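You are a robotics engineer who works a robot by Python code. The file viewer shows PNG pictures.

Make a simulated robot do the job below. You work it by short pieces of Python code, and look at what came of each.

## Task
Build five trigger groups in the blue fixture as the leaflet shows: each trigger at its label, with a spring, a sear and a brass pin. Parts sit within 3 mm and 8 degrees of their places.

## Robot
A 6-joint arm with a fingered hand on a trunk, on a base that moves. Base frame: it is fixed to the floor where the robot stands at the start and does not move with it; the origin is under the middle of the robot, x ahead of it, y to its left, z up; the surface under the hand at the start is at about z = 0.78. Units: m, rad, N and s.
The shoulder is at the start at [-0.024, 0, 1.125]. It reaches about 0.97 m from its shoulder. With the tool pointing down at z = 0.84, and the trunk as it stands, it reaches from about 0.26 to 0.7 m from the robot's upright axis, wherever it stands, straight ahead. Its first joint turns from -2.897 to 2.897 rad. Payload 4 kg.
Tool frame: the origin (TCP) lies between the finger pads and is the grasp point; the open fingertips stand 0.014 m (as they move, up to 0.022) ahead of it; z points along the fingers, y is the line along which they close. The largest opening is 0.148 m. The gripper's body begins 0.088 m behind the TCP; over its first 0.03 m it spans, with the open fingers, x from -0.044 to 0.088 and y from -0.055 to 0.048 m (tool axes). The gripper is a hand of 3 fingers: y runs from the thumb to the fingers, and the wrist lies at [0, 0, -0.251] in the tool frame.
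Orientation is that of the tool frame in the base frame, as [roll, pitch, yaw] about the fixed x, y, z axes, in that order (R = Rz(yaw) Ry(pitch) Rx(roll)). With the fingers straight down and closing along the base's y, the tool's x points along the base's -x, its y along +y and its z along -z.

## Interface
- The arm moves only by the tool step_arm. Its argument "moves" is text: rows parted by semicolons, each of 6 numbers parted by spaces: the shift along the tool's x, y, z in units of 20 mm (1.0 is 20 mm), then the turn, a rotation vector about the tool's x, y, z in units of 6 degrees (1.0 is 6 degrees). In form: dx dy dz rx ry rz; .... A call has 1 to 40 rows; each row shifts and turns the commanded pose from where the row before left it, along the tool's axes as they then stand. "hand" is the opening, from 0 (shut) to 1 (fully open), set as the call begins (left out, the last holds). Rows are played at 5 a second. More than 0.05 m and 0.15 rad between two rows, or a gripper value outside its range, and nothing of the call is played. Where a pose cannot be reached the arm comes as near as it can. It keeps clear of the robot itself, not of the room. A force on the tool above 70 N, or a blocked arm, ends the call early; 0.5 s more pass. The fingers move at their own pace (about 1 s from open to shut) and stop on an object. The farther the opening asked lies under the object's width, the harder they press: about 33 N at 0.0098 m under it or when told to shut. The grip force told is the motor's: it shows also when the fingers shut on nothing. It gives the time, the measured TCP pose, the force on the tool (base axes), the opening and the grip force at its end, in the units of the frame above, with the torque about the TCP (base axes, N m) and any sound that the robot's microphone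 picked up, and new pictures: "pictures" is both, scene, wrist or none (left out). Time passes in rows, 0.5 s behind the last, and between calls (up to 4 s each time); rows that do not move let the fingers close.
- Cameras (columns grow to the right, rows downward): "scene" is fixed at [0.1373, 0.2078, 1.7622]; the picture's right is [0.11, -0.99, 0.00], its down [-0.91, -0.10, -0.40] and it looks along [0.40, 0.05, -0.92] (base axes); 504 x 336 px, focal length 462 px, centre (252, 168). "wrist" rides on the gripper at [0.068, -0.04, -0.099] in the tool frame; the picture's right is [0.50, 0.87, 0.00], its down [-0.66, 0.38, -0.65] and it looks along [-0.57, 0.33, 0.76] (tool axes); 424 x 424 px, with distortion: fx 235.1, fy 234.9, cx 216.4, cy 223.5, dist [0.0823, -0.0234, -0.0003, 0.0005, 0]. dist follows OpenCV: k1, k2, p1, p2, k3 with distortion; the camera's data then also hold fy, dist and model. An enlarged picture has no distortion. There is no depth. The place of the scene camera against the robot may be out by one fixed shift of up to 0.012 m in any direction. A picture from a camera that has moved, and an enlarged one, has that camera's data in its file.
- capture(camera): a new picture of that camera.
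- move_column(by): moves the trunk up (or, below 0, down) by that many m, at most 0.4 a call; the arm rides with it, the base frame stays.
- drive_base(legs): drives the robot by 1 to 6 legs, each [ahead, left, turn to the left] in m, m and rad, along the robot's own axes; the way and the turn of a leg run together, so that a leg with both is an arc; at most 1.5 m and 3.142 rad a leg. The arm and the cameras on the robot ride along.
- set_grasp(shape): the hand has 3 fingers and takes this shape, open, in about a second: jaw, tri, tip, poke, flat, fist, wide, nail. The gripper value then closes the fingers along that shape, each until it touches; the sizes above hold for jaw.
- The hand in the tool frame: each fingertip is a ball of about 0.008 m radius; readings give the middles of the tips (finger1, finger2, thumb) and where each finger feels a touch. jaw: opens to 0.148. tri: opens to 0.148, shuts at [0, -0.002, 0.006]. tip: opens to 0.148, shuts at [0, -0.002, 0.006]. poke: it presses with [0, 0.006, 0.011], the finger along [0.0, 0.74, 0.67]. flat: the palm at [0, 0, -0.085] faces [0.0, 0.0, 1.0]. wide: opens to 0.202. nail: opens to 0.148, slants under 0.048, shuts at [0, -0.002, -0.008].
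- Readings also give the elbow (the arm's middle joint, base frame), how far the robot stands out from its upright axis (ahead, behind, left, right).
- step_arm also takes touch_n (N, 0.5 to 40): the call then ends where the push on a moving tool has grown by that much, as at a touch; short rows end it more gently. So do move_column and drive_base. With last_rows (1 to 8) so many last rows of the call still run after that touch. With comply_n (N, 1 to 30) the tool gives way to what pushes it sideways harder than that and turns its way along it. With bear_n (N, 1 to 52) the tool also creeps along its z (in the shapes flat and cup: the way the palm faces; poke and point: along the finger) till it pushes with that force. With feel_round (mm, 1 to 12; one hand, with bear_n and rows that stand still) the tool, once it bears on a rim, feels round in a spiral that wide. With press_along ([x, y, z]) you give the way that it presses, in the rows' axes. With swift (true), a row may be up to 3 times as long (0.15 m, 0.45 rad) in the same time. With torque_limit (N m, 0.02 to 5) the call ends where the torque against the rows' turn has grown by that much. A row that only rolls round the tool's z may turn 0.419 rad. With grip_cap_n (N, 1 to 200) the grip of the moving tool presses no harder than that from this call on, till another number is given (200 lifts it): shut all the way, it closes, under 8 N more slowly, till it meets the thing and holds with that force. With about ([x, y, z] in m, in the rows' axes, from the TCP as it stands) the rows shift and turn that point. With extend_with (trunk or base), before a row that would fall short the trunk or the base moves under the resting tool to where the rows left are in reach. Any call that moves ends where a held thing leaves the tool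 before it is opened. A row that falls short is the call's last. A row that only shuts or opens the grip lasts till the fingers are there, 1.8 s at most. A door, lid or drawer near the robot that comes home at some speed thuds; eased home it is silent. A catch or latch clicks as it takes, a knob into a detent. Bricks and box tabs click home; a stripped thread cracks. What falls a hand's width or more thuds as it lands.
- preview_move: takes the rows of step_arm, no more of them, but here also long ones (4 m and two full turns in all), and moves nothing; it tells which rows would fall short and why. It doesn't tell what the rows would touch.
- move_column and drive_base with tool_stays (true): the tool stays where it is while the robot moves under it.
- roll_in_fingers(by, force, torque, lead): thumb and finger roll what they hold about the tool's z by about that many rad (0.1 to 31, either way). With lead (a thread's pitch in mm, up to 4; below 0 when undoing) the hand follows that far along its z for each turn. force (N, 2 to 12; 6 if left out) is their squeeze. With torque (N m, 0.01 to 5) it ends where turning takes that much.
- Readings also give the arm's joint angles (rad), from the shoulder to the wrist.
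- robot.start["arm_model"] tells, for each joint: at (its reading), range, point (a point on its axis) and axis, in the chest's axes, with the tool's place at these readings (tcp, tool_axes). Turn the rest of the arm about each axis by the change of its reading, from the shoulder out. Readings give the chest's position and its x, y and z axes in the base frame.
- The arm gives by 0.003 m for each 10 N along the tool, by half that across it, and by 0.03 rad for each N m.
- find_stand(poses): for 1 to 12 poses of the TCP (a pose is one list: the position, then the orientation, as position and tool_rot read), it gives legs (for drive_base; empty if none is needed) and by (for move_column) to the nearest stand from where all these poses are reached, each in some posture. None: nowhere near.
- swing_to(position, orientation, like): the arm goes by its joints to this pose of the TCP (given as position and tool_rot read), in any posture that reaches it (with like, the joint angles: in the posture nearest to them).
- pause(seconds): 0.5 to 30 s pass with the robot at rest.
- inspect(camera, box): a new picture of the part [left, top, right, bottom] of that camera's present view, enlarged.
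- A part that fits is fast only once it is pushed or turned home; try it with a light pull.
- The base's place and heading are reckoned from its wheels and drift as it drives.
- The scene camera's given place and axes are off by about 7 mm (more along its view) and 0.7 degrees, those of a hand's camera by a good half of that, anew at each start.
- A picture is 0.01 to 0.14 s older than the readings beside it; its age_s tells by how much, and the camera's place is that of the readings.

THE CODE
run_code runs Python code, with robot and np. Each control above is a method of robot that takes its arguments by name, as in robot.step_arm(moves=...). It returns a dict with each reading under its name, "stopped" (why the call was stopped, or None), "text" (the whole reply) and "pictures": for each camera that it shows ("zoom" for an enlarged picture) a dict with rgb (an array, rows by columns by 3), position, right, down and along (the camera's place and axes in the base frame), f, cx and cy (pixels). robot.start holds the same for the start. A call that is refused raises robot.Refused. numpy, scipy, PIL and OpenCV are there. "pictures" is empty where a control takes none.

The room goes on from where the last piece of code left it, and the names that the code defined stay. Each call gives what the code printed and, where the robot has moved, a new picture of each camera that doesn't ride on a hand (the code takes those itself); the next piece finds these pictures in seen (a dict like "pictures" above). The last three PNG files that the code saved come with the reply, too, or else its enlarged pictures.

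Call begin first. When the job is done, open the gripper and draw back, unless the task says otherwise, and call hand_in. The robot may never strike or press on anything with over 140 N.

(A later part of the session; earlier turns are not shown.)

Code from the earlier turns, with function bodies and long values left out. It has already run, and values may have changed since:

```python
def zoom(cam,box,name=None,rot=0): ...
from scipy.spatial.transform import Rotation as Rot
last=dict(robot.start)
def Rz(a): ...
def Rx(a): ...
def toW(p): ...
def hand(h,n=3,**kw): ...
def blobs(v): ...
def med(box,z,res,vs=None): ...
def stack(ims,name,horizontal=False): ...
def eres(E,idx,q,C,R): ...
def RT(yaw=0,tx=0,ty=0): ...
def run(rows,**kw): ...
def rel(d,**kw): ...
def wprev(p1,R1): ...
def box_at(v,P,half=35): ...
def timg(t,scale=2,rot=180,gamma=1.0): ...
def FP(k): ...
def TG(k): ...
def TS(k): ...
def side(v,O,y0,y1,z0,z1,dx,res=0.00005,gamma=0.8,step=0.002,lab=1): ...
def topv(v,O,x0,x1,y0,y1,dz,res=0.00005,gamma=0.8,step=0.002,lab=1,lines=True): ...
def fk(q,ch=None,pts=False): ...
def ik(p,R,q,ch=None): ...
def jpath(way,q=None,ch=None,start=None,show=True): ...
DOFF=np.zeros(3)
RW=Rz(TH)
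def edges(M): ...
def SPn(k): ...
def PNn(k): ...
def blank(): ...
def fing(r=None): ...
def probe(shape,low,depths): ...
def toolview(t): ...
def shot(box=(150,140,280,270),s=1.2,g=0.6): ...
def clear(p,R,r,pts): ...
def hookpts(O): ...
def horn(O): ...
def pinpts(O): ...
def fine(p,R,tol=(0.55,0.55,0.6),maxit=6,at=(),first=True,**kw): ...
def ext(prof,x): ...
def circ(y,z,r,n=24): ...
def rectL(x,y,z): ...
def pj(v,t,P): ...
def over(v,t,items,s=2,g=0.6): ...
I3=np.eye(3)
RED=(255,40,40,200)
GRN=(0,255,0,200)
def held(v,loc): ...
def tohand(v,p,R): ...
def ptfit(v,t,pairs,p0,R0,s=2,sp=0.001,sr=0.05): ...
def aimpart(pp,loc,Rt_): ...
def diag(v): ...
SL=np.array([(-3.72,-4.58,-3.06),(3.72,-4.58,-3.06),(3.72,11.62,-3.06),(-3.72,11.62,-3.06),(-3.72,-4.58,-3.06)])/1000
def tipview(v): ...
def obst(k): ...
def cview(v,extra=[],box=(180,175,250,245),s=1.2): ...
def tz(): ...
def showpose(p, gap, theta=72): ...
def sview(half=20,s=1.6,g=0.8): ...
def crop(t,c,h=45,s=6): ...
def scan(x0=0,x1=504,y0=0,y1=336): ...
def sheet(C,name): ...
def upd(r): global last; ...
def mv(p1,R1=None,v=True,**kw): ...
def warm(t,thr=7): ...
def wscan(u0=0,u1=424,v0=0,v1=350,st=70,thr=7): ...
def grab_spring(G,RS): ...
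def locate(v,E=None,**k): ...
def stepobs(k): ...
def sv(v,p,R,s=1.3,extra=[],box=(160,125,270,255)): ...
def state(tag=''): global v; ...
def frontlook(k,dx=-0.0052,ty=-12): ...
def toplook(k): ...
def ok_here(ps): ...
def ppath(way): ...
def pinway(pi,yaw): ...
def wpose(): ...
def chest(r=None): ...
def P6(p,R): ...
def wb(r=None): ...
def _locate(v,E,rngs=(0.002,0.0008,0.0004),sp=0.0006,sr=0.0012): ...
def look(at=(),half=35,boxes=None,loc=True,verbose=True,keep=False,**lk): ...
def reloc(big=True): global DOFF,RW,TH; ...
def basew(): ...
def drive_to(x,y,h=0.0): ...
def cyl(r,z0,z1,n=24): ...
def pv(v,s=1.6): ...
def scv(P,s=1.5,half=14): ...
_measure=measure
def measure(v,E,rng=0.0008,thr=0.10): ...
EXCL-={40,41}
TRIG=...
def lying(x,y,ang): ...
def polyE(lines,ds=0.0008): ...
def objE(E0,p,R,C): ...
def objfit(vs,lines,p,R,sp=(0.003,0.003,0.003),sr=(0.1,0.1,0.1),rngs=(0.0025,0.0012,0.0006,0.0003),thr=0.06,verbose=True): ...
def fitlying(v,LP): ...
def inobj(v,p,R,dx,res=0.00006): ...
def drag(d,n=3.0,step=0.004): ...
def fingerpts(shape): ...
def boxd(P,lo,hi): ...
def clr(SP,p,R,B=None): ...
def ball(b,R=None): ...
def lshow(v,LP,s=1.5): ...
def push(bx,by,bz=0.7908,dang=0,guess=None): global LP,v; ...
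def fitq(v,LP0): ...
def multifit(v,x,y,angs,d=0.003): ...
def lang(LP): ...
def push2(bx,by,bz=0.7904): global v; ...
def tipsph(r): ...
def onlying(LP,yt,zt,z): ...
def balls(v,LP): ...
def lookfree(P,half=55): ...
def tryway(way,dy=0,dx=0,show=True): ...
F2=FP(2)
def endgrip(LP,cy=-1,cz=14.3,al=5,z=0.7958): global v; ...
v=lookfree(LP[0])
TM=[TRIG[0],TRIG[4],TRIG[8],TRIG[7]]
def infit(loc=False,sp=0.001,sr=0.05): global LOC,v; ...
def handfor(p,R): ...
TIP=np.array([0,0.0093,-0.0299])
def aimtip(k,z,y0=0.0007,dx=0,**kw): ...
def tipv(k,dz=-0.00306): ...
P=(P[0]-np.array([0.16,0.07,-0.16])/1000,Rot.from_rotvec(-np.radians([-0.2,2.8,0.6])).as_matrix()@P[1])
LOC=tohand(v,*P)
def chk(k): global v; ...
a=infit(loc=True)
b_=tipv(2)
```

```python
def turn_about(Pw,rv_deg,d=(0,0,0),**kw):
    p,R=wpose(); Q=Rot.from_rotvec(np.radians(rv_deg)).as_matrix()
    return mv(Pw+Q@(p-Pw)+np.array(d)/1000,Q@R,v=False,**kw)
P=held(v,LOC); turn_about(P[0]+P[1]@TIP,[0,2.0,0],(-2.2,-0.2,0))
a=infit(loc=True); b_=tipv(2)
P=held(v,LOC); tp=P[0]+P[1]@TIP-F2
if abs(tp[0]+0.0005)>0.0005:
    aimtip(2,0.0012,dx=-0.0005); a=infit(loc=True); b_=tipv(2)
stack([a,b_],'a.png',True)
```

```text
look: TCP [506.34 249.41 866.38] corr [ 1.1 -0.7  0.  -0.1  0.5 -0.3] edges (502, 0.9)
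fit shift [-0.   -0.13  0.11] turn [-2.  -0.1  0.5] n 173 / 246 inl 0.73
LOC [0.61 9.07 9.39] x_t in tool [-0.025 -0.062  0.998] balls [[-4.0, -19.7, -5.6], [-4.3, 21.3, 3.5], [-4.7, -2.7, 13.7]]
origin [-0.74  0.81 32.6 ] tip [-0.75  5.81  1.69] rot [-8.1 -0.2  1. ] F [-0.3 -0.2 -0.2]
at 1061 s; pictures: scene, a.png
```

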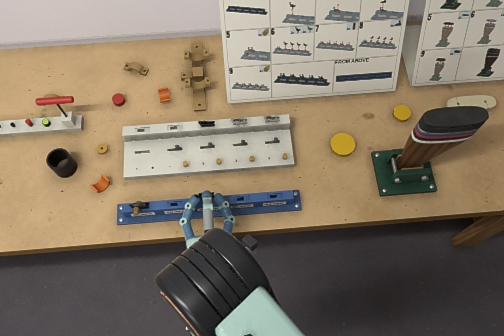

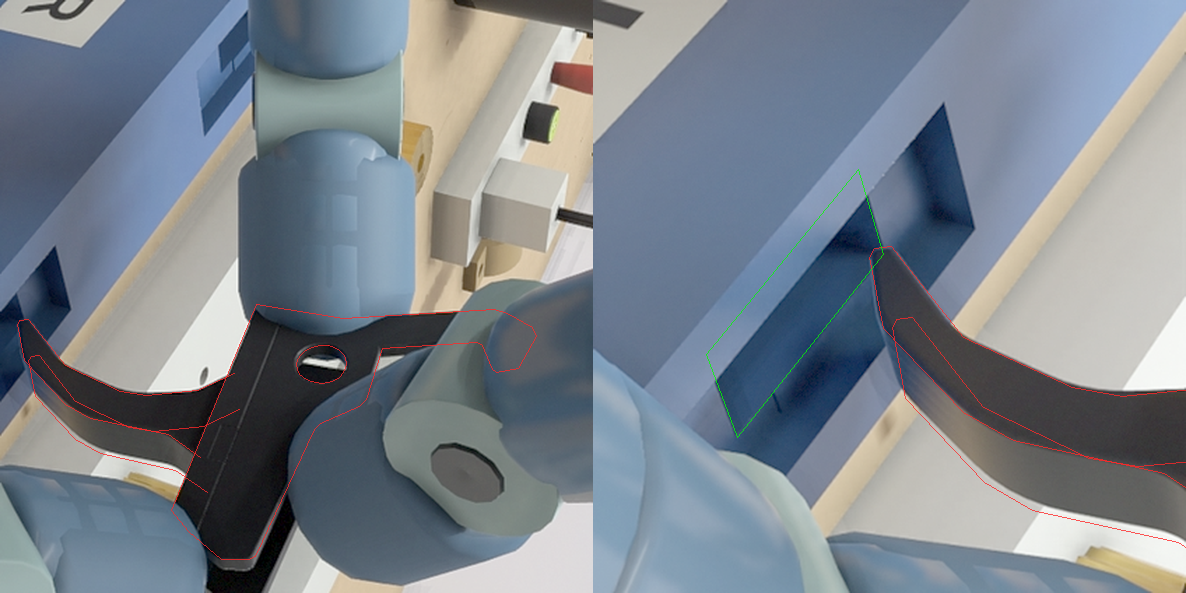

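```python
ims=[]
for dz in (-3.2,-1.5,-1.5):
    r=rel([0,0,dz],step=0.0008,touch_n=2.0,v=False); o=chk(2); ims.append(o[1].resize((500,500)))
    if r['stopped']: print('stopped'); break
stack(ims,'a.png',True)
```

```text
origin [ 0.18  1.88 29.31] tip [ 0.17  6.88 -1.6 ] rot [-8.1 -0.2  1. ] F [ 0.1 -0.3 -0.8]
origin [-0.91  0.92 28.3 ] tip [-0.92  5.93 -2.61] rot [-8.1 -0.2  1. ] F [ 0.1  0.1 -0.3]
origin [-0.6   1.39 25.38] tip [-0.61  6.39 -5.54] rot [-8.1 -0.2  1. ] F [-0.4  0.1 -0.4]
at 1066 s; pictures: scene, a.png
```

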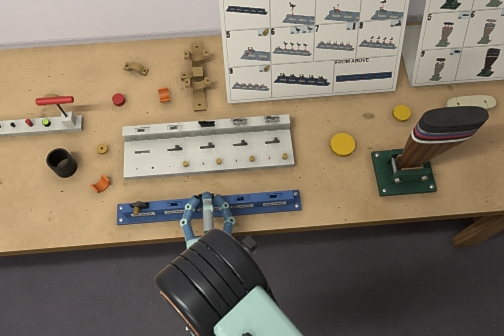

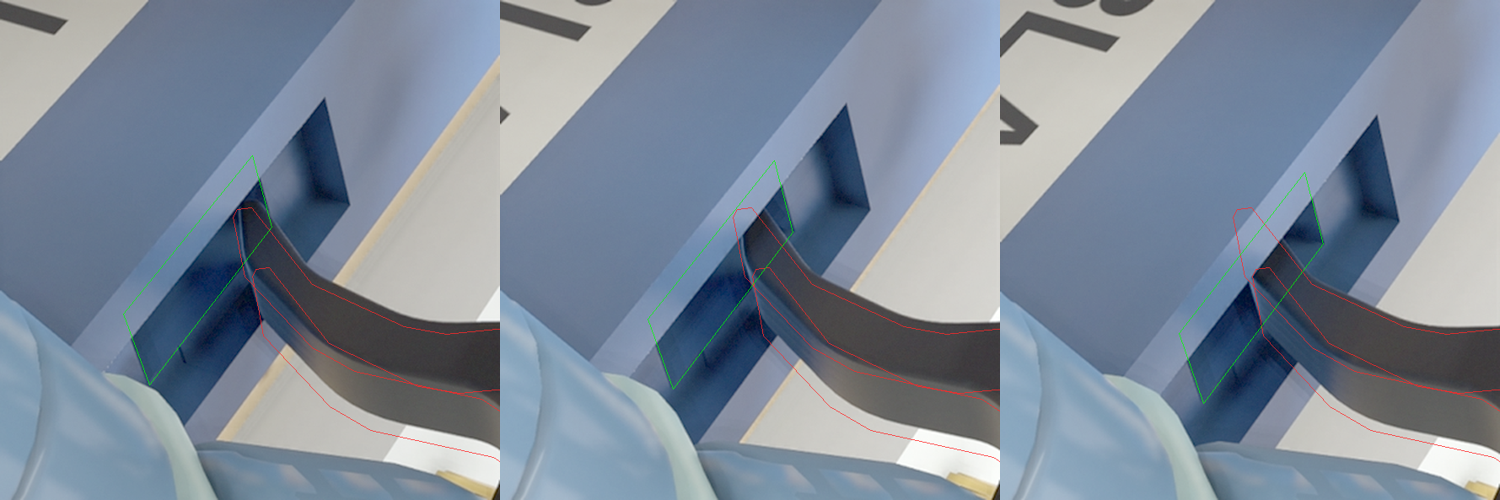

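```python
for dz in (-3,-3):
    r=rel([0,-0.3,dz],step=0.001,touch_n=2.0,v=False); o=chk(2); fing()
    if r['stopped']: print('stopped'); break
print(clr(tipsph([23.5,23.7,5]),v['pt'],v['Rt']))
stack(o+[timg(zoom('wrist',[130,120,330,320]),1.4,gamma=0.6)],'a.png',True)
```

```text
origin [-0.51  1.4  23.29] tip [-0.53  6.4  -7.62] rot [-8.1 -0.2  1. ] F [ 0.1  0.3 -0.4]
  w 0.0165 gf 4.0 r [23.8 23.5  5.5] z [4.6 6.2 5.4] touch [[0.0152, 0.0091, 0.0053], [-0.0157, 0.0098, 0.0057], [0.0004, 0.0012, 0.0055]] F [ 0.1  0.3 -0.4] T [0.   0.01 0.02] 
origin [-1.04  0.76 20.45] tip [ -1.05   5.76 -10.46] rot [-8.1 -0.2  1. ] F [-0.1  0.1 -0.3]
  w 0.0166 gf 4.0 r [23.8 23.5  5.4] z [4.6 6.2 4.7] touch [[0.0152, 0.0089, 0.0055], [-0.0159, 0.0095, 0.0044], [0.0006, 0.0015, 0.0046]] F [-0.1  0.1 -0.3] T [0.   0.   0.01] 
{'block': 3.4, 'plate': 35.5, 'tray': 89.1, 'pins': 93.9, 'table': 33.0}
at 1069 s; pictures: scene, a.png
```

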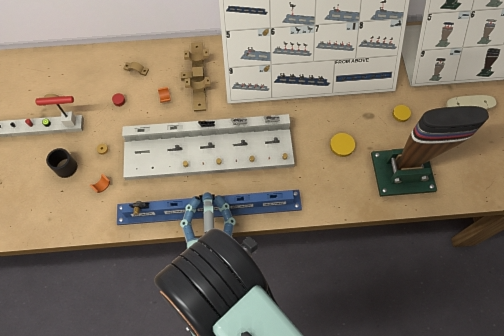

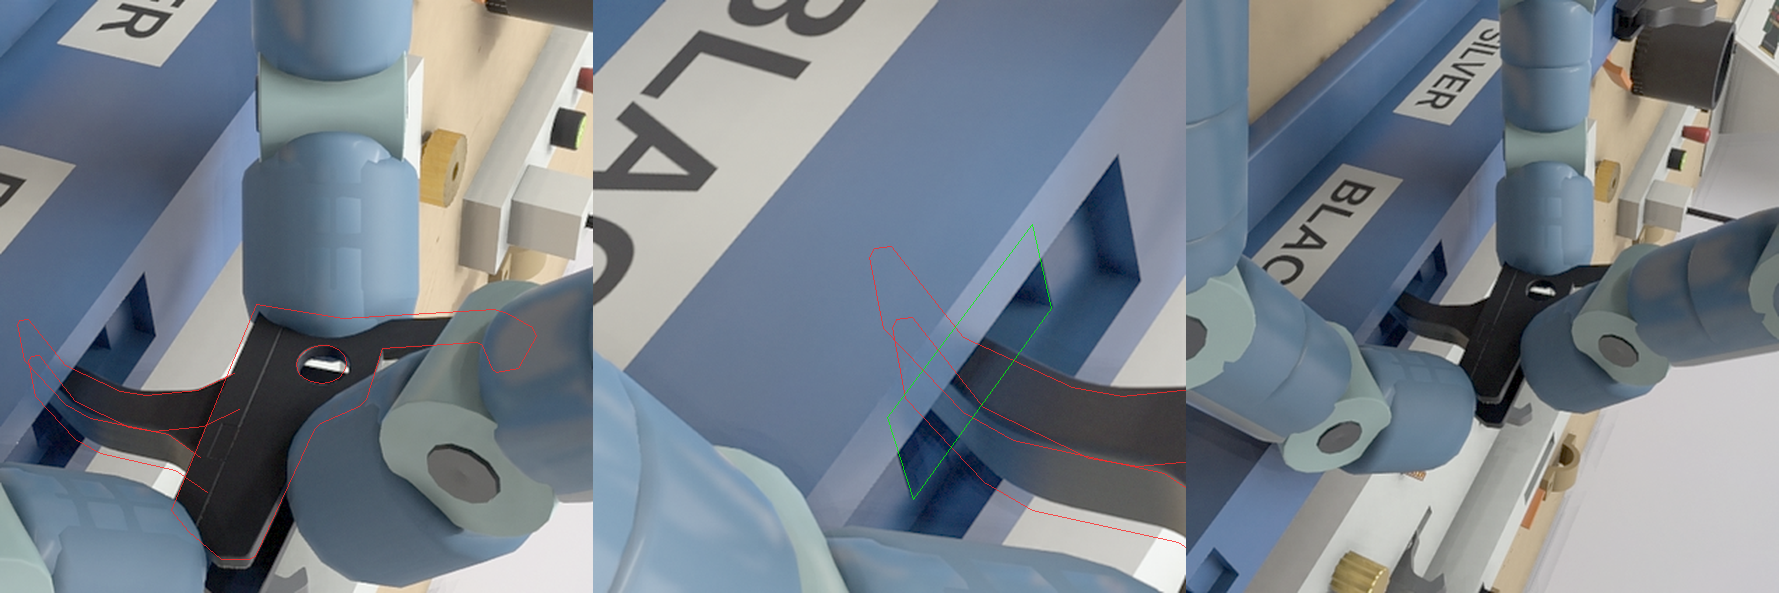

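```python
r=rel([0.4,0,-1.5],step=0.0008,touch_n=2.0,v=False); o=chk(2); fing()
hand(0.285,n=4,grip_cap_n=10); fing()
v=look(at=[F2+[0,0.002,0.008]],half=50)
a=over(v,v['tiles'][-1],[(TM,F2,I3,GRN)],s=1.4,g=0.5)
stack([a,timg(zoom('wrist',[130,120,330,320]),1.4,gamma=0.6)],'a.png',True)
```

```text
origin [-1.06 -0.26 19.36] tip [ -1.08   4.74 -11.55] rot [-8.1 -0.2  1. ] F [-0.2 -0.  -0.1]
  w 0.0166 gf 4.0 r [23.8 23.5  5.4] z [4.6 6.2 4.7] touch [[0.0144, 0.0087, 0.0048], [-0.0158, 0.0081, 0.0049], [0.0011, 0.0023, 0.0055]] F [-0.2 -0.  -0.1] T [ 0.01 -0.    0.03] 
  w 0.0451 gf 0.1 r [33.6 28.7 27.7] z [5.8 5.8 4.7] touch [[0.0358, 0.0257, 0.0019], None, None] F [-0.4 -0.   0.9] T [-0.09  0.02 -0.04] 
look: TCP [505.52 248.11 853.78] corr [ 0.7 -0.8 -0.1 -1.   0.7  0.9] edges (568, 0.91)
at 1072 s; pictures: scene, a.png
```

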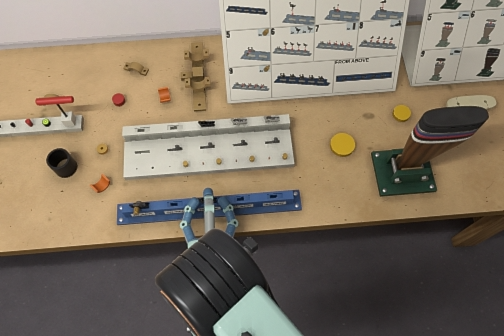

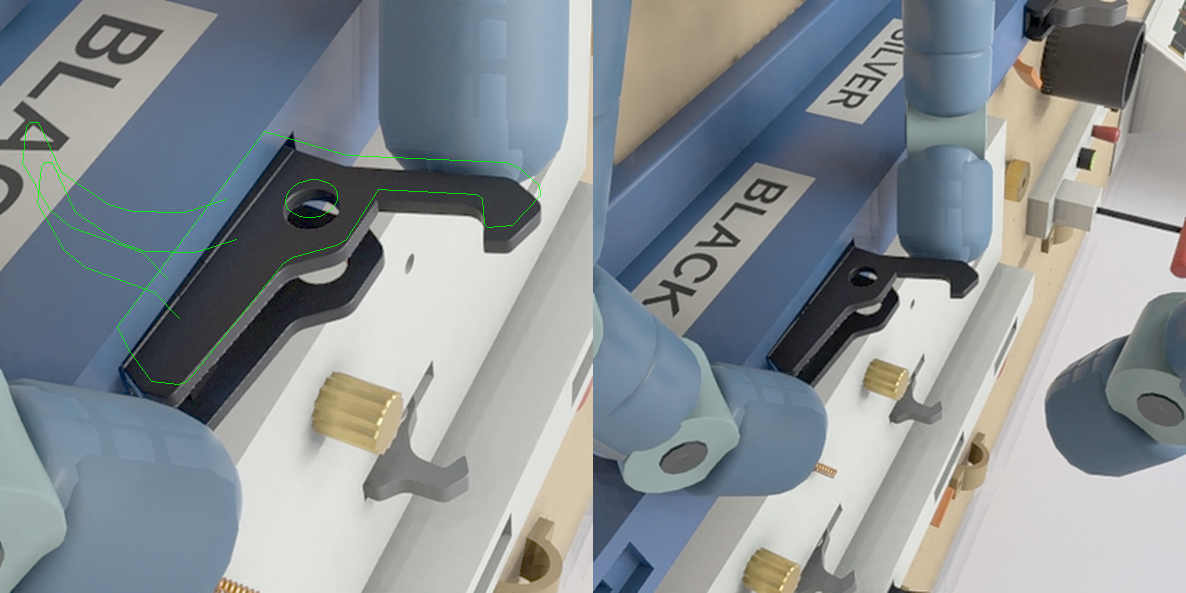

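```python
EXCL|={12,22}
rel([0,0,1.5],v=False); rel([-25,0,0],step=0.004,touch_n=3,v=False); fing()
v=look(at=[F2+[0,0.002,0.008]],half=45)
P=objfit(v,[TRIG[0][1:-1],TRIG[4],TRIG[2][1:-1]],F2+[0,-0.001,0],I3,sp=(0.0005,0.002,0.001),sr=(0.05,0.02,0.02))
print(np.round((P[0]-F2)*1000,2),np.round(np.degrees(Rot.from_matrix(P[1]).as_rotvec()),1))
a=over(v,v['tiles'][-1],[([TRIG[0],TRIG[4],TRIG[2]],*P,GRN)],s=1.4,g=0.5)
b_=side(v,F2,-0.02,0.03,-0.003,0.036,-0.0052,gamma=0.5,res=0.00007)
rel([0,0,60],v=False)
stack([a,b_],'a.png',True)
```

```text
w 0.0428 gf 0.1 r [28.8 28.7 27.7] z [6.2 5.8 4.7] touch None F [ 1.3 -0.2  1.5] T [-0.01 -0.03 -0.01] 
look: TCP [481.29 248.38 854.63] corr [ 0.7  0.9  1.1 -0.3 -0.  -0.1] edges (556, 0.96)
fit shift [ 0.06  0.34 -0.23] turn [ 0.3 -0.1  0.2] n 113 / 183 inl 0.83
[ 0.06 -0.66 -0.23] [ 0.3 -0.1  0.2]
at 1076 s; pictures: scene, a.png
```

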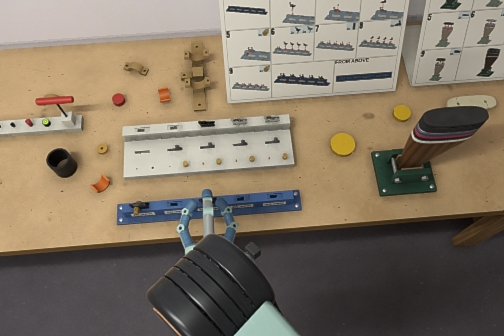

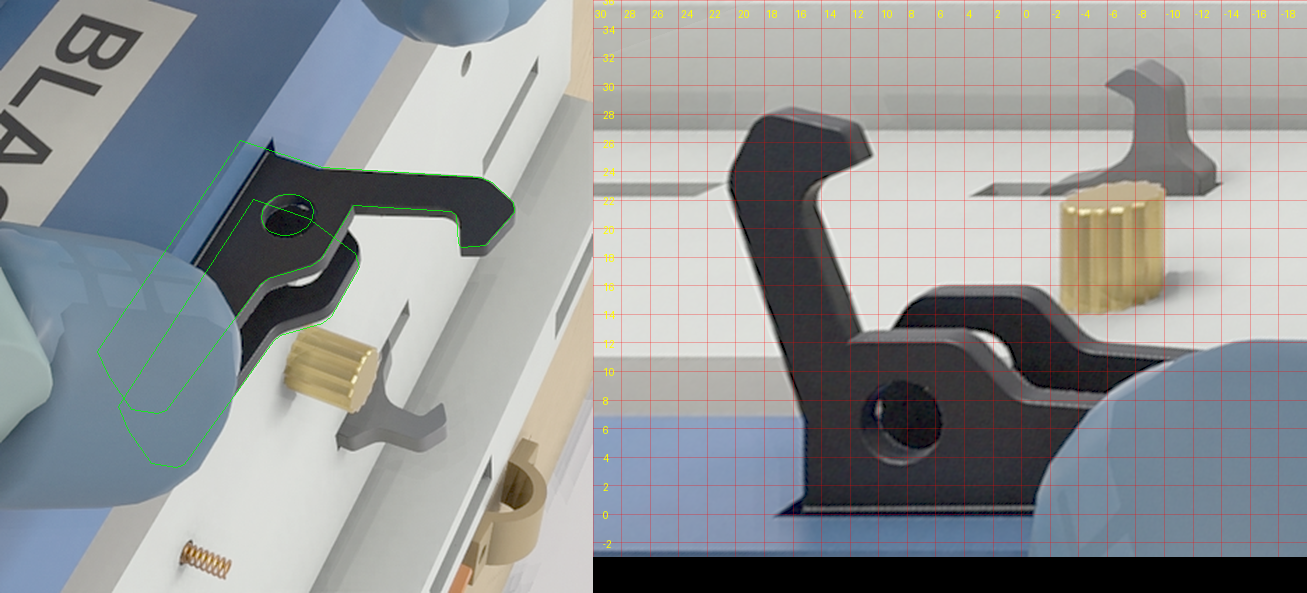

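```python
way=[(F2+[0.0,0,0.10],wpose()[1]),(F2+[0.045,0,0.10],RT(85)),([0.56,0.10,0.93],RT(-60)),([0.56,0.10,0.93],RT(-120))]
jpath(way)
for w_ in way: mv(*w_,astep=0.08,v=False)
upd(robot.set_grasp(shape='nail')); hand(0.24,n=4)
drive_to(0.05,0.17); v=reloc(); v=reloc(False)
print(np.round(last['joint angles'],2))
stack([timg(zoom('wrist',[0,0,424,424]),1.4,gamma=0.7)],'a.png')
```

```text
[-0.69  0.93  2.11 -2.46  1.56  0.04] margin 0.40 min|q5| 1.56 err 0.0000
[-0.42  0.79  1.23 -0.06  1.01 -2.61] margin 0.39 min|q5| 0.35 err 0.0001
[-0.18  0.66  1.45 -0.03  0.91 -0.33] margin 0.46 min|q5| 0.91 err 0.0000
[-0.18  0.66  1.45 -0.03  0.91  0.71] margin 1.10 min|q5| 0.91 err 0.0000
None [0.0503 0.1678 0.0014]
look: TCP [603.32 269.33 930.41] corr [-0.8 -3.1 -0.2  0.  -0.  -0.8] edges (649, 0.98)
TH 0.197439427801401 DOFF [1.1392 2.3253 0.1597] base [0.0494 0.1655 0.0006]
look: TCP [603.41 269.43 930.37] corr [ 0.1  0.   0.   0.1  0.2 -0. ] edges (650, 0.99)
TH 0.19746139141839977 DOFF [1.2335 2.3858 0.1747] base [0.0495 0.1656 0.0005]
[-0.18  0.65  0.    1.45 -0.03  0.91  0.71]
at 1098 s; pictures: scene, a.png
```

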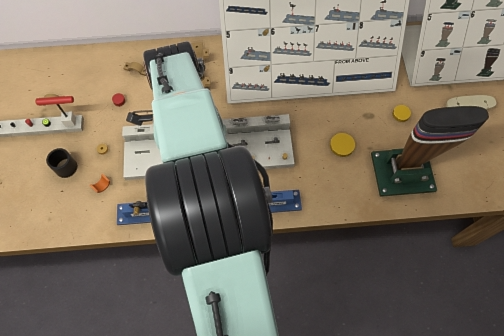

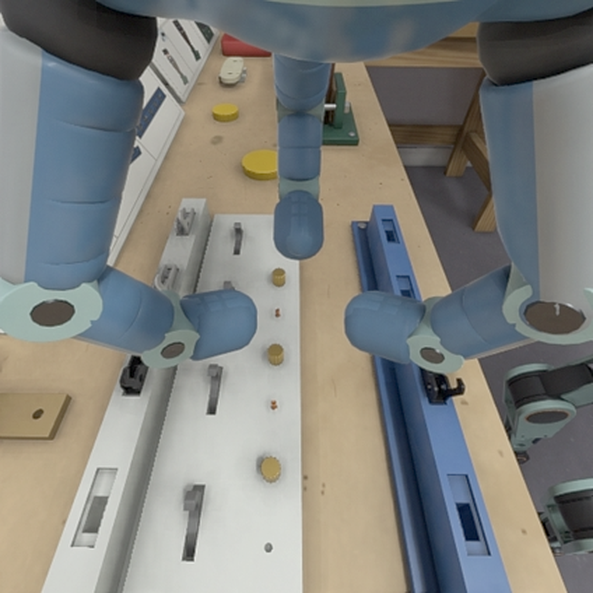

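```python
S2=seen['scene']
def sc_on(u,w,z):
    d=np.array(S2['right'])*(u-S2['cx'])/S2['f']+np.array(S2['down'])*(w-S2['cy'])/S2['f']+np.array(S2['along']); C=np.array(S2['position'])
    return RW.T@(C+d*(z-C[2])/d[2])+DOFF
print(sc_on(228,103,0.78),sc_on(397,91,0.78),sc_on(291,115,0.818))
RG=RT(-150)
def trighover(k):
    global v
    G=TG(k)+[-0.004,0.0015,0.0004]
    mv(G+[0,0,0.075],RG,v=False); mv(G+[0,0,0.036],RG,step=0.01,touch_n=3,v=False)
    v=look(at=[TG(k)+[0,0,0.01]],half=45)
    P=objfit(v,[TRIG[0][1:-1],TRIG[2][1:-1],TRIG[3],TRIG[1]],TG(k),I3,sp=(0.0005,0.001,0.0005),sr=(0.02,0.02,0.02))
    print('offset',np.round((P[0]-TG(k))*1000,2))
    a=over(v,v['tiles'][-1],[(TRIG[:4],*P,GRN)],s=1.4,g=0.5)
    stack([a,timg(zoom('wrist',[0,0,424,424]),1.4,gamma=0.7)],'a.png',True)
    return P
PT=trighover(2)
```

```text
[0.782  0.1881 0.7802] [ 0.7816 -0.2354  0.7802] [0.7135 0.0424 0.8182]
look: TCP [703.9  243.4  854.85] corr [ 0.3  0.5 -0.1 -0.4  0.2  0.4] edges (429, 0.96)
fit shift [-0.23 -1.06 -0.18] turn [0.1 0.  1.6] n 251 / 302 inl 0.72
offset [-0.23 -1.06 -0.18]
at 1102 s; pictures: scene, a.png
```

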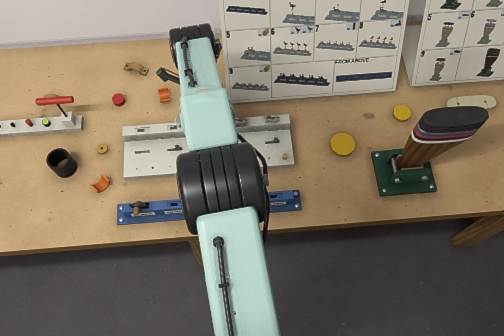

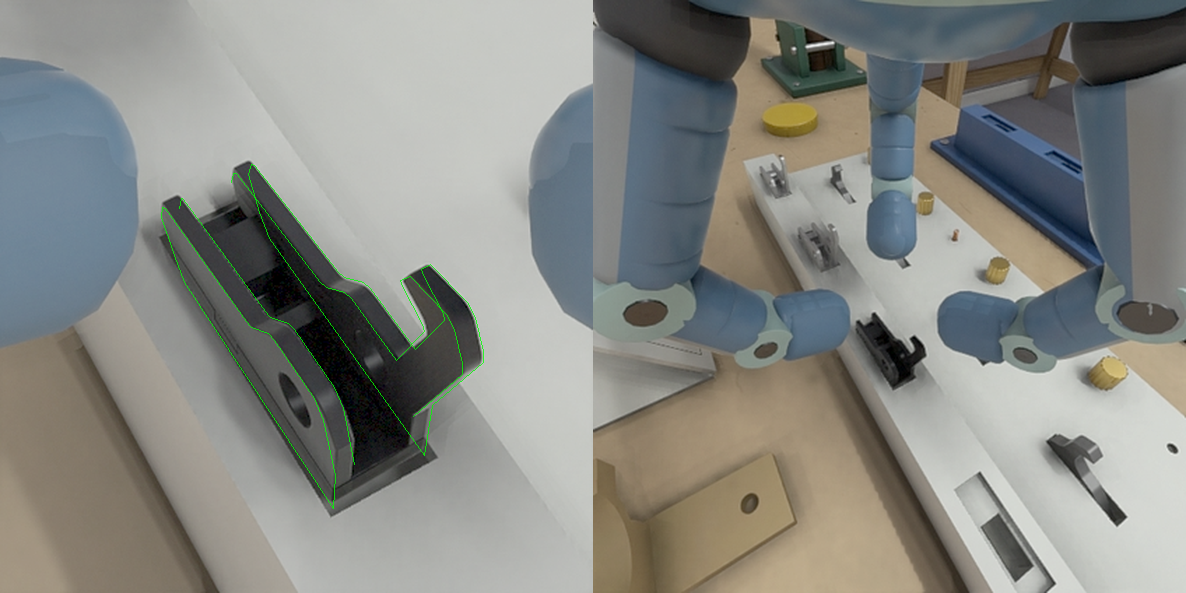

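```python
def triggrab(k,PT):
    global v,LOC
    G=np.r_[PT[0][:2],TG(k)[2]]+[-0.004,0.0015,0.0002]
    v=fine(G+[0,0,0.031],RG,tol=(0.7,0.7,1))
    r=mv(G+[0,0,0.003],RG,step=0.004,touch_n=2.5,v=False)
    if r['stopped']: print(r['stopped']); fing(); raise RuntimeError('touch')
    v=fine(G+[0,0,0.0003],RG,tol=(0.6,0.6,0.5),touch_n=2.5); fing()
    hand(0.14,n=4,grip_cap_n=8); hand(0.0,n=6); fing()
    v=look(at=[TG(k)+[0,0,0.01]],half=45)
    P=objfit(v,[TRIG[0][1:-1],TRIG[2][1:-1],TRIG[3],TRIG[1]],*PT,sp=(0.0005,0.001,0.0005),sr=(0.02,0.02,0.02)); LOC=tohand(v,*P)
    print('TCP-part',np.round((v['pt']-P[0])*1000,2),'balls',balls(v,P).tolist())
    a=over(v,v['tiles'][-1],[(TRIG[:4],*P,GRN)],s=1.4,g=0.5); return a
a=triggrab(2,PT); stack([a],'a.png')
```

```text
err [-0.04  0.84  0.43] [ 1.  -1.2  0.5] 407 F [-0.   0.2 -0.4]
  err [-0.13 -0.16  0.43] [ 0.9 -1.1  0.5] 412 F [-0.1  0.4 -0.2]
  err [-1.35  0.75 -0.86] [ 1.3 -1.   0.4] 241 F [-0.2  0.6  1.4]
  err [-0.45  0.49 -0.14] [ 1.1 -0.8  0.4] 242 F [-0.3 -0.2  0.2]
  w 0.0362 gf 0.1 r [25.7 27.5 25.9] z [-8.3 -8.6 -8.2] touch None F [-0.3 -0.2  0.2] T [-0.01 -0.02 -0.04] 
  w 0.0124 gf 8.0 r [15.1 10.9 13.7] z [ -8.  -10.1  -8.6] touch [[0.009, 0.0045, -0.007], [-0.0038, 0.0053, -0.0035], [0.0046, -0.0091, -0.0051]] F [-0.2 -0.   0.3] T [-0.04  0.03  0.02] 
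look: TCP [701.78 244.09 818.72] corr [-0.6  1.9  0.7  0.9 -0.9  0.1] edges (211, 0.94)
fit shift [-0.   -0.66  0.14] turn [ 3.1 -1.4 -0.6] n 190 / 302 inl 0.46
TCP-part [-4.59  2.6   0.63] balls [[10.7, 2.4, 8.2], [-11.3, -5.1, 11.3], [-11.4, 14.9, 8.7]]
at 1113 s; pictures: scene, a.png
```

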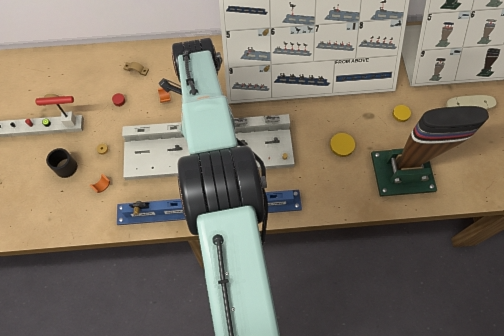

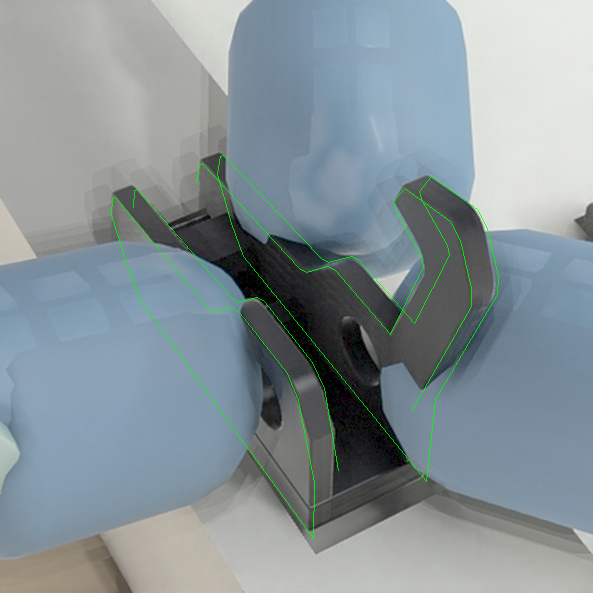

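```python
bx=(165,160,265,260)
a=shot(bx); rel([0,0,6],step=0.002,v=False); fing(); b_=shot(bx)
upd(robot.pause(seconds=12)); fing(); c=shot(bx)
stack([a,b_,c],'a.png',True)
```

```text
w 0.0124 gf 7.9 r [15.8 10.9 13.7] z [-7.8 -9.5 -8.6] touch [[0.009, 0.0061, -0.0068], [-0.0034, 0.0062, -0.0036], [0.0048, -0.0084, -0.0062]] F [-0.5 -0.5 -0.6] T [-0.01  0.01 -0.03] 
  w 0.0123 gf 7.8 r [15.8 10.9 13.7] z [-7.8 -9.5 -8.6] touch [[0.0078, 0.0052, -0.0066], [-0.0029, 0.0061, -0.0031], [0.0045, -0.0096, -0.0055]] F [-0.4 -0.2 -0.2] T [0.02 0.05 0.  ]
at 1126 s; pictures: scene, a.png
```

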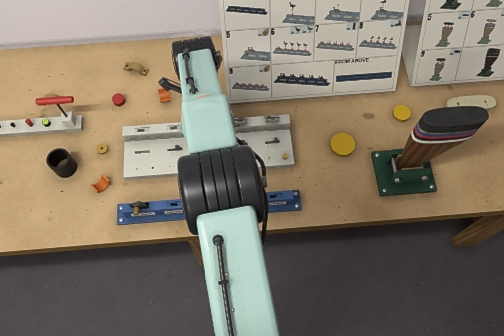

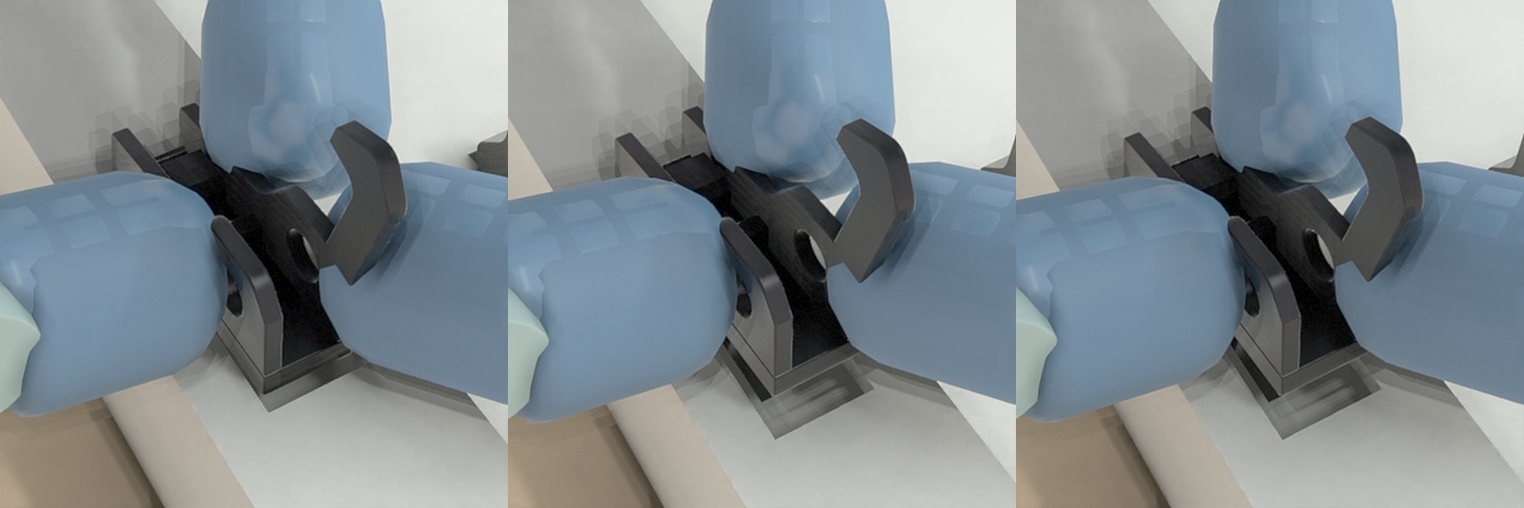

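```python
r=rel([0,0,-6],step=0.0015,touch_n=3,v=False); hand(0.14,n=3); hand(0.22,n=4); rel([0,0,36],step=0.006,touch_n=3,v=False)
RG2=RT(60); G=TG(2)+[0,0.0085,0.0]
print(jpath([(G+[0,0,0.05],RT(-45)),(G+[0,0,0.05],RG2),(G,RG2),(FP(1)+[0,0.009,0.06],RG2),(FP(4)+[0,0.009,0.06],RG2)])[1].min(0))
mv(G+[0,0,0.05],RT(-45),v=False); mv(G+[0,0,0.05],RG2,v=False); hand(0.17,n=4); mv(G+[0,0,0.034],RG2,v=False)
v=look(at=[TG(2)+[0,0,0.01]],half=45)
PT=objfit(v,[TRIG[0][1:-1],TRIG[2][1:-1],TRIG[3],TRIG[1]],TG(2)+[0,-0.0007,0],I3,sp=(0.0005,0.001,0.0005),sr=(0.02,0.02,0.02))
print('offset',np.round((PT[0]-TG(2))*1000,2)); fing()
a=over(v,v['tiles'][-1],[(TRIG[:4],*PT,GRN)],s=1.4,g=0.5)
stack([a,timg(zoom('wrist',[0,0,424,424]),1.4,gamma=0.7)],'a.png',True)
```

```text
[-0.13  1.04  0.85 -0.02  1.12 -0.65] margin 0.82 min|q5| 1.07 err 0.0000
[-0.13  1.04  0.86 -0.02  1.12 -2.48] margin 0.52 min|q5| 1.12 err 0.0000
[-0.13  1.12  0.84 -0.02  1.05 -2.48] margin 0.52 min|q5| 1.05 err 0.0000
[-0.33  0.59  1.76 -0.07  0.67 -2.24] margin 0.54 min|q5| 0.67 err 0.0000
[ 0.11  0.54  1.85  0.02  0.62 -2.74] margin 0.26 min|q5| 0.61 err 0.0000
[0.2585 0.6111 0.    ]
look: TCP [707.17 251.06 850.42] corr [-0.2  1.1 -0.2  0.9 -0.1  1.3] edges (284, 0.93)
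fit shift [-0.42  0.87  0.38] turn [-0.6  0.2 -0.6] n 263 / 302 inl 0.83
offset [-0.42  0.17  0.38]
  w 0.0253 gf 0.1 r [20.1 20.2 21.5] z [-8.  -8.2 -7.5] touch None F [0.1 0.3 0.1] T [-0.03 -0.05  0.04]
at 1142 s; pictures: scene, a.png
```

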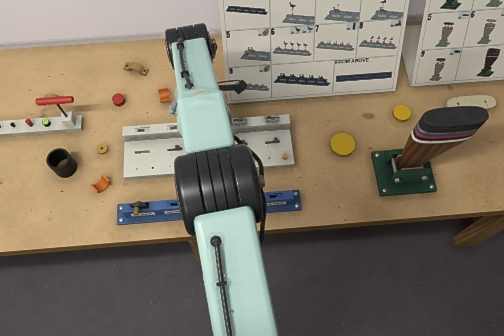

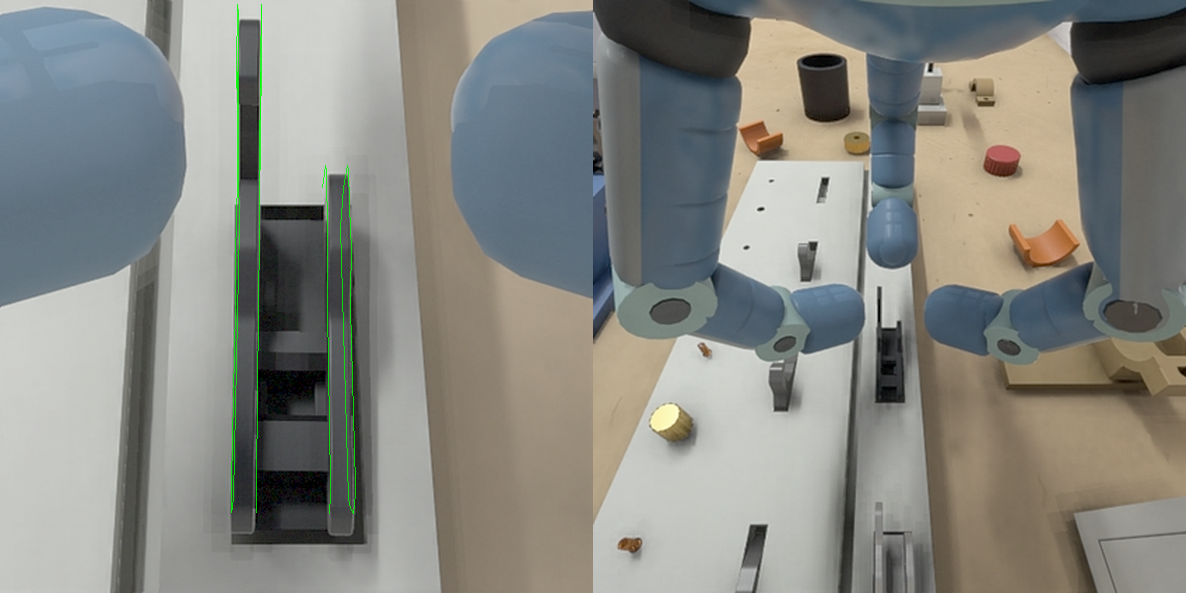

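```python
def triggrab2(k,x0,y0):
    global v,LOC
    G=TG(k)+[x0,y0+0.0105,0.0003]
    v=fine(G+[0,0,0.031],RG2,tol=(0.7,0.7,1))
    r=mv(G+[0,0,0.003],RG2,step=0.004,touch_n=2.5,v=False)
    if r['stopped']: print(r['stopped']); fing(); raise RuntimeError('touch')
    v=fine(G+[0,0,0.0003],RG2,tol=(0.55,0.8,0.6),touch_n=2.5); fing()
    hand(0.0,n=6,grip_cap_n=8); fing()
    v=look(at=[TG(k)+[0,0,0.01]],half=45); LOC=tohand(v,TG(k)+[x0,y0,0],I3)
    print('TCP-part',np.round((v['pt']-TG(k)-[x0,y0,0])*1000,2),'balls',balls(v,held(v,LOC)).tolist())
    return over(v,v['tiles'][-1],[(TRIG[:4],*held(v,LOC),GRN)],s=1.2,g=0.5)
o=triggrab2(2,-0.0003,-0.0005)
bx=(165,160,265,260)
a=shot(bx); rel([0,0,6],step=0.002,v=False); fing()
upd(robot.pause(seconds=12)); fing(); c=shot(bx)
stack([o,a,c],'a.png',True)
```

```text
err [-0.42  0.56  0.78] [ 1.   3.3 -5.9] 267 F [ 0.  -0.   0.4]
  err [-0.34 -0.33 -0.76] [ 1.1  3.3 -6. ] 247 F [-0.2  0.2  0.9]
  err [ 0.64 -0.4  -0.75] [ 1.1  3.5 -5.8] 241 F [ 0.4 -0.   0.1]
  err [-0.04 -0.78  0.65] [1.1 2.6 2.8] 241 F [-0.3  0.2 -0. ]
  err [-0.03 -0.76 -0.4 ] [1.  3.  2.8] 234 F [ 0.1 -0.3 -0.1]
  w 0.0257 gf 0.1 r [20.8 20.2 21.5] z [-8.2 -8.2 -7.5] touch None F [ 0.1 -0.3 -0.1] T [ 0.02  0.01 -0.03] 
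  w 0.0107 gf 8.7 r [12.3 11.1 13.8] z [-8.5 -9.2 -9. ] touch [[0.0085, 0.0004, -0.0025], [-0.006, 0.0018, -0.0047], [0.004, -0.0092, -0.0011]] F [0.1 0.1 0.5] T [-0.01 -0.02  0.02] 
look: TCP [706.22 252.43 818.57] corr [ 0.2  0.9 -0.8  1.8 -0.5  1.8] edges (211, 0.94)
TCP-part [-0.08  9.73  0.44] balls [[-11.0, 4.0, 9.0], [0.5, 20.8, 9.6], [12.3, 3.5, 9.4]]
  w 0.0103 gf 7.8 r [13.8 10.9 13.2] z [-7.9 -8.4 -8. ] touch [[0.009, 0.0, -0.0009], [-0.0024, 0.003, -0.0088], [0.0038, -0.0086, -0.0018]] F [ 0.4 -0.4 -0.1] T [-0.03 -0.03 -0.02] 
  w 0.0111 gf 5.9 r [12.9 11.6 13.2] z [-8.  -9.3 -8. ] touch [[0.0085, 0.0, -0.0018], [-0.0032, 0.005, -0.0097], [0.0038, -0.0088, -0.0033]] F [ 0.1 -0.4 -0.1] T [-0.02 -0.01 -0.02]
at 1166 s; pictures: scene, a.png
```

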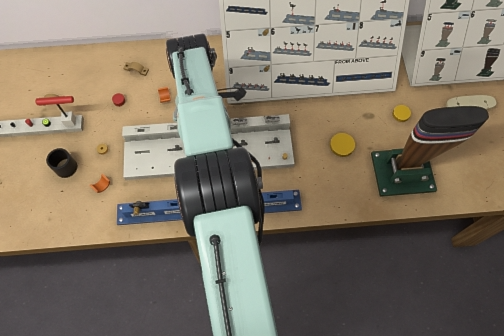

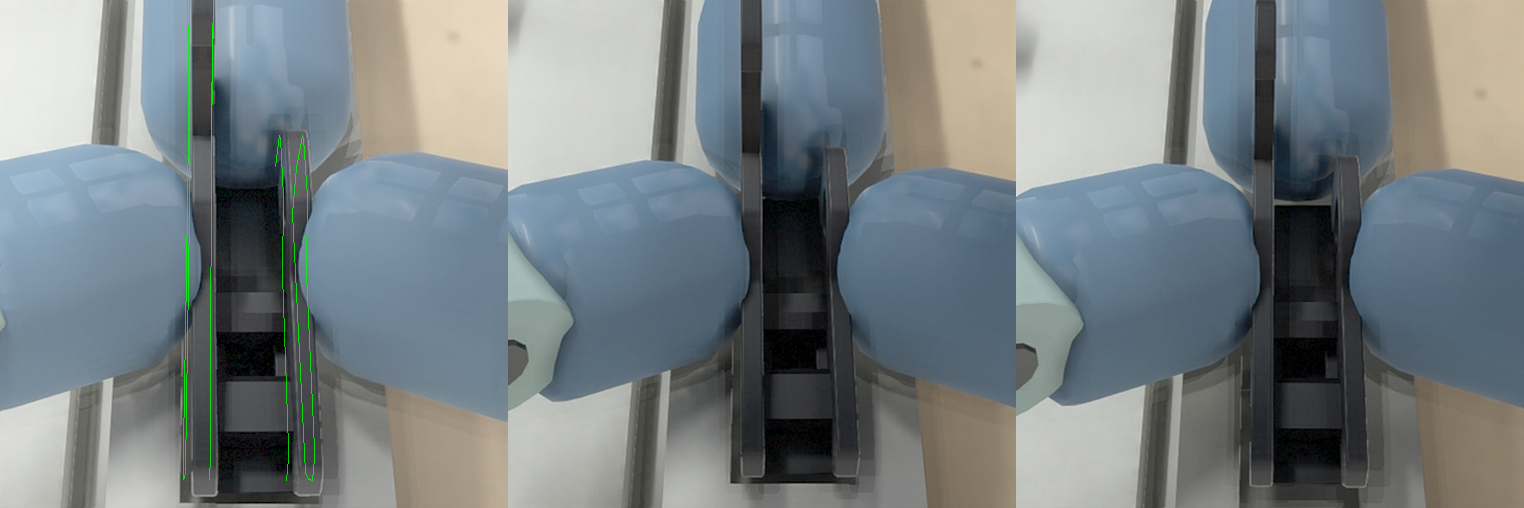

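```python
upd(robot.pause(seconds=12)); fing(); a=shot(bx)
upd(robot.pause(seconds=12)); fing(); b_=shot(bx)
stack([c,a,b_],'a.png',True)
```

```text
w 0.0111 gf 5.9 r [12.9 11.6 13.2] z [-8.  -9.3 -8. ] touch [[0.009, -0.0003, -0.0022], [-0.0033, 0.0052, -0.01], [0.0036, -0.009, -0.0033]] F [-0.1 -0.3 -0.3] T [-0.03  0.02 -0.01] 
  w 0.0111 gf 5.6 r [12.9 11.6 13.2] z [-8.  -9.3 -8. ] touch [[0.0088, -0.0004, -0.0018], [-0.003, 0.0053, -0.0104], [0.004, -0.0093, -0.0026]] F [-0.1 -0.3 -0.3] T [-0.02 -0.01 -0.01]
at 1190 s; pictures: scene, a.png
```

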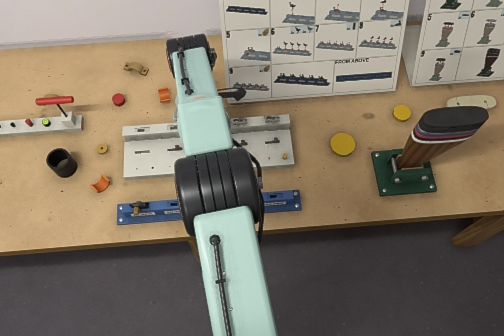

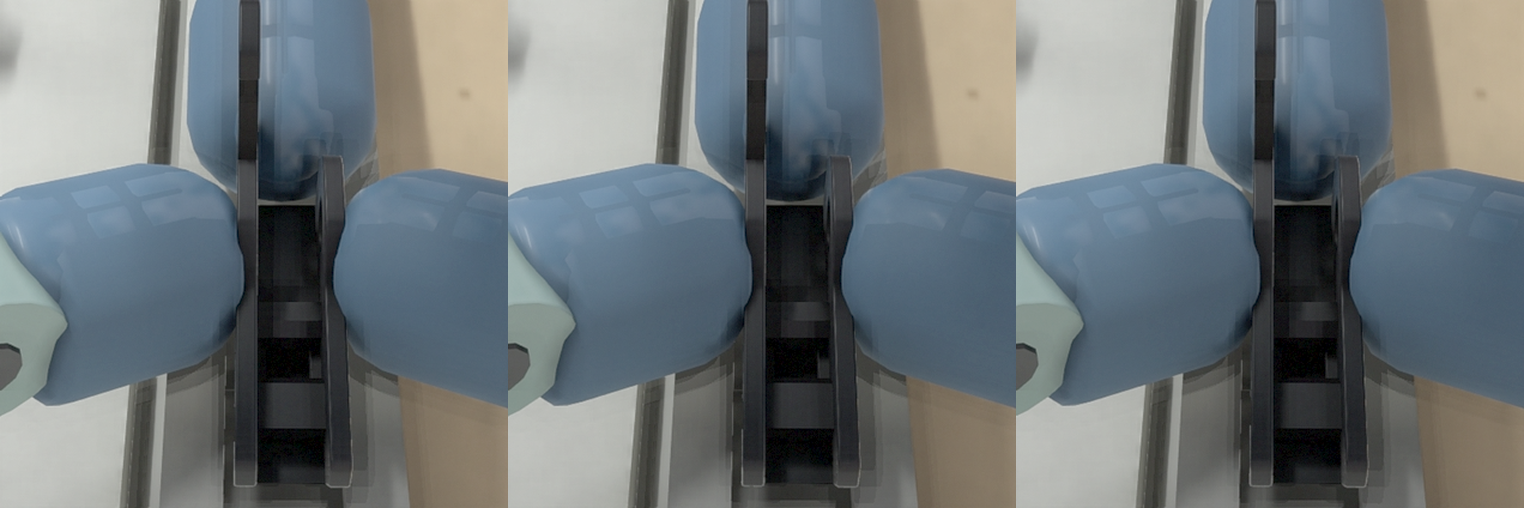

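```python
rel([0,0,12],step=0.003,touch_n=3,v=False); fing(); a=shot(bx)
rel([0,0,18],step=0.003,touch_n=3,v=False); fing(); b_=shot(bx)
upd(robot.pause(seconds=6)); fing(); c=shot(bx)
stack([a,b_,c],'a.png',True)
```

```text
w 0.0107 gf 6.9 r [12.9 10.  13.9] z [ -8.  -10.   -8.9] touch [[0.0096, -0.0002, -0.0023], [-0.0022, 0.0052, -0.011], [0.0038, -0.0091, -0.0026]] F [-0.7 -0.8  0.1] T [-0.02 -0.03  0.01] 
  w 0.0098 gf 8.5 r [13.3  7.7 13.9] z [ -7.7 -10.2  -8.9] touch [[0.009, 0.0011, -0.0044], [-0.0007, 0.0037, -0.0093], [0.0049, -0.0094, -0.0044]] F [-0.7 -0.9  0. ] T [ 0.01 -0.03  0.01] 
  w 0.0087 gf 8.2 r [13.3  8.4 13.6] z [-7.7 -8.8 -9. ] touch [[0.008, 0.001, -0.0047], [-0.0011, 0.004, -0.0079], [0.0039, -0.008, -0.0049]] F [ 0.1  0.  -0.2] T [ 0.   -0.04 -0.02]
at 1199 s; pictures: scene, a.png
```

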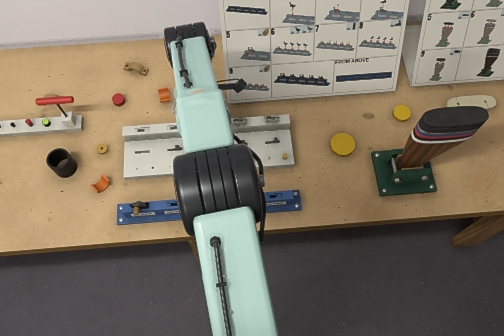

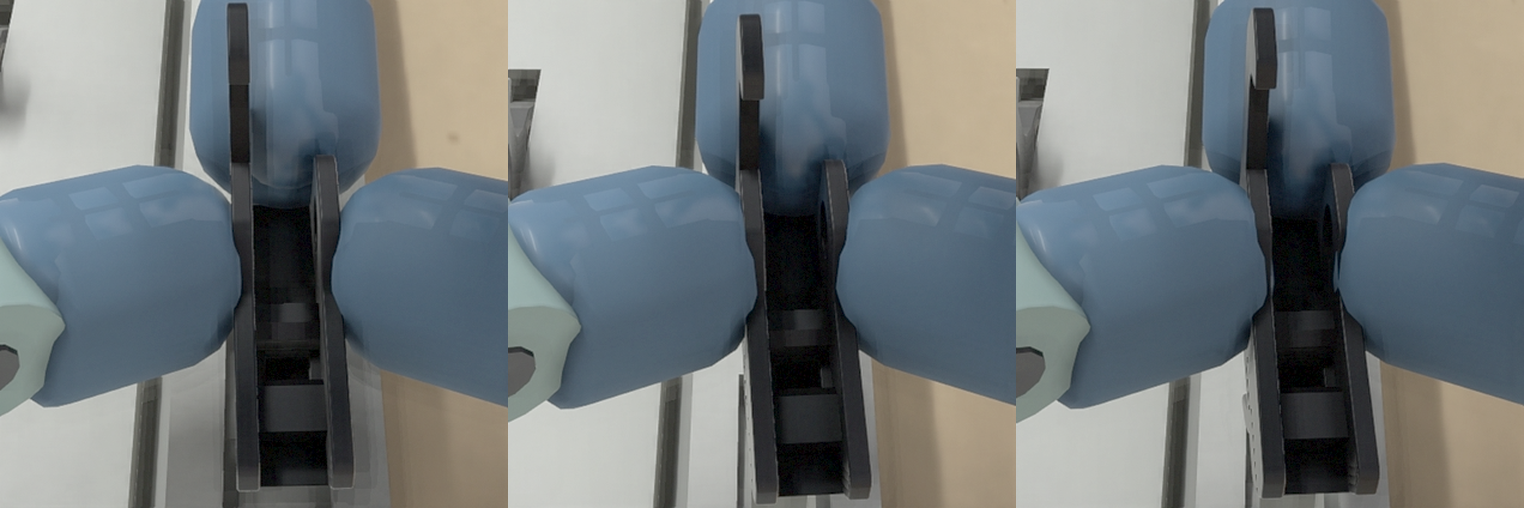

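```python
TF=[TRIG[0],TRIG[1],TRIG[2],TRIG[3]]
def score(v,lines,P):
    E=objE(polyE(lines),*P,v['Cw']); m=_measure(v,E,0.0003,0.06); e=eres(E,*m,v['Cw'],v['Rw']); return int((np.abs(e)<0.7).sum())
v=look(); t=zoom('wrist',[170,150,270,270]); v['tiles'].append(t); fing()
P0=held(v,LOC); piv=P0[0]+P0[1]@np.array([0,0.005,0.004]); res=[]
for pit in (4,10,16):
    for yw in (2,5):
        Q=Rz(np.radians(yw))@Rx(np.radians(pit))
        P=objfit(v,TF,piv+Q@(P0[0]-piv),Q@P0[1],sp=(0.001,0.002,0.002),sr=(0.1,0.1,0.1),rngs=(0.0012,0.0006,0.0003),verbose=False)
        res.append((score(v,TF,P),P)); print(pit,yw,res[-1][0],np.round((P[0]-P0[0])*1000,1),np.round(np.degrees(Rot.from_matrix(P[1]).as_rotvec()),1))
P=max(res,key=lambda x:x[0])[1]
stack([over(v,t,[(TF+TRIG[7:],*P,GRN)],s=2,g=0.45),timg(t,2,gamma=0.45)],'a.png',True)
```

```text
look: TCP [706.1  252.44 855.22] corr [-1.1  0.5 -0.2  1.8  0.4  0.6] edges (226, 0.84)
  w 0.0087 gf 8.1 r [13.3  8.4 13.6] z [-7.7 -8.8 -9. ] touch [[0.0082, 0.001, -0.0053], [-0.0006, 0.0038, -0.0075], [0.004, -0.008, -0.005]] F [-0.5 -0.1 -0.2] T [0.01 0.02 0.02] 
4 2 175 [ 0.2 -2.   0.3] [6.  3.7 4.5]
4 5 110 [0.7 1.7 1.6] [ 6.  -2.3  3.8]
10 2 176 [ 0.2 -2.1  0.2] [7.2 3.7 4.6]
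10 5 102 [ 1.   0.4 -2. ] [ 4.1 -0.3  2.9]
16 2 99 [-0.   0.7 -1.1] [9.3 1.8 0.8]
16 5 115 [ 0.6 -0.7 -1.4] [0.9 2.2 3.1]
at 1200 s; pictures: scene, a.png
```

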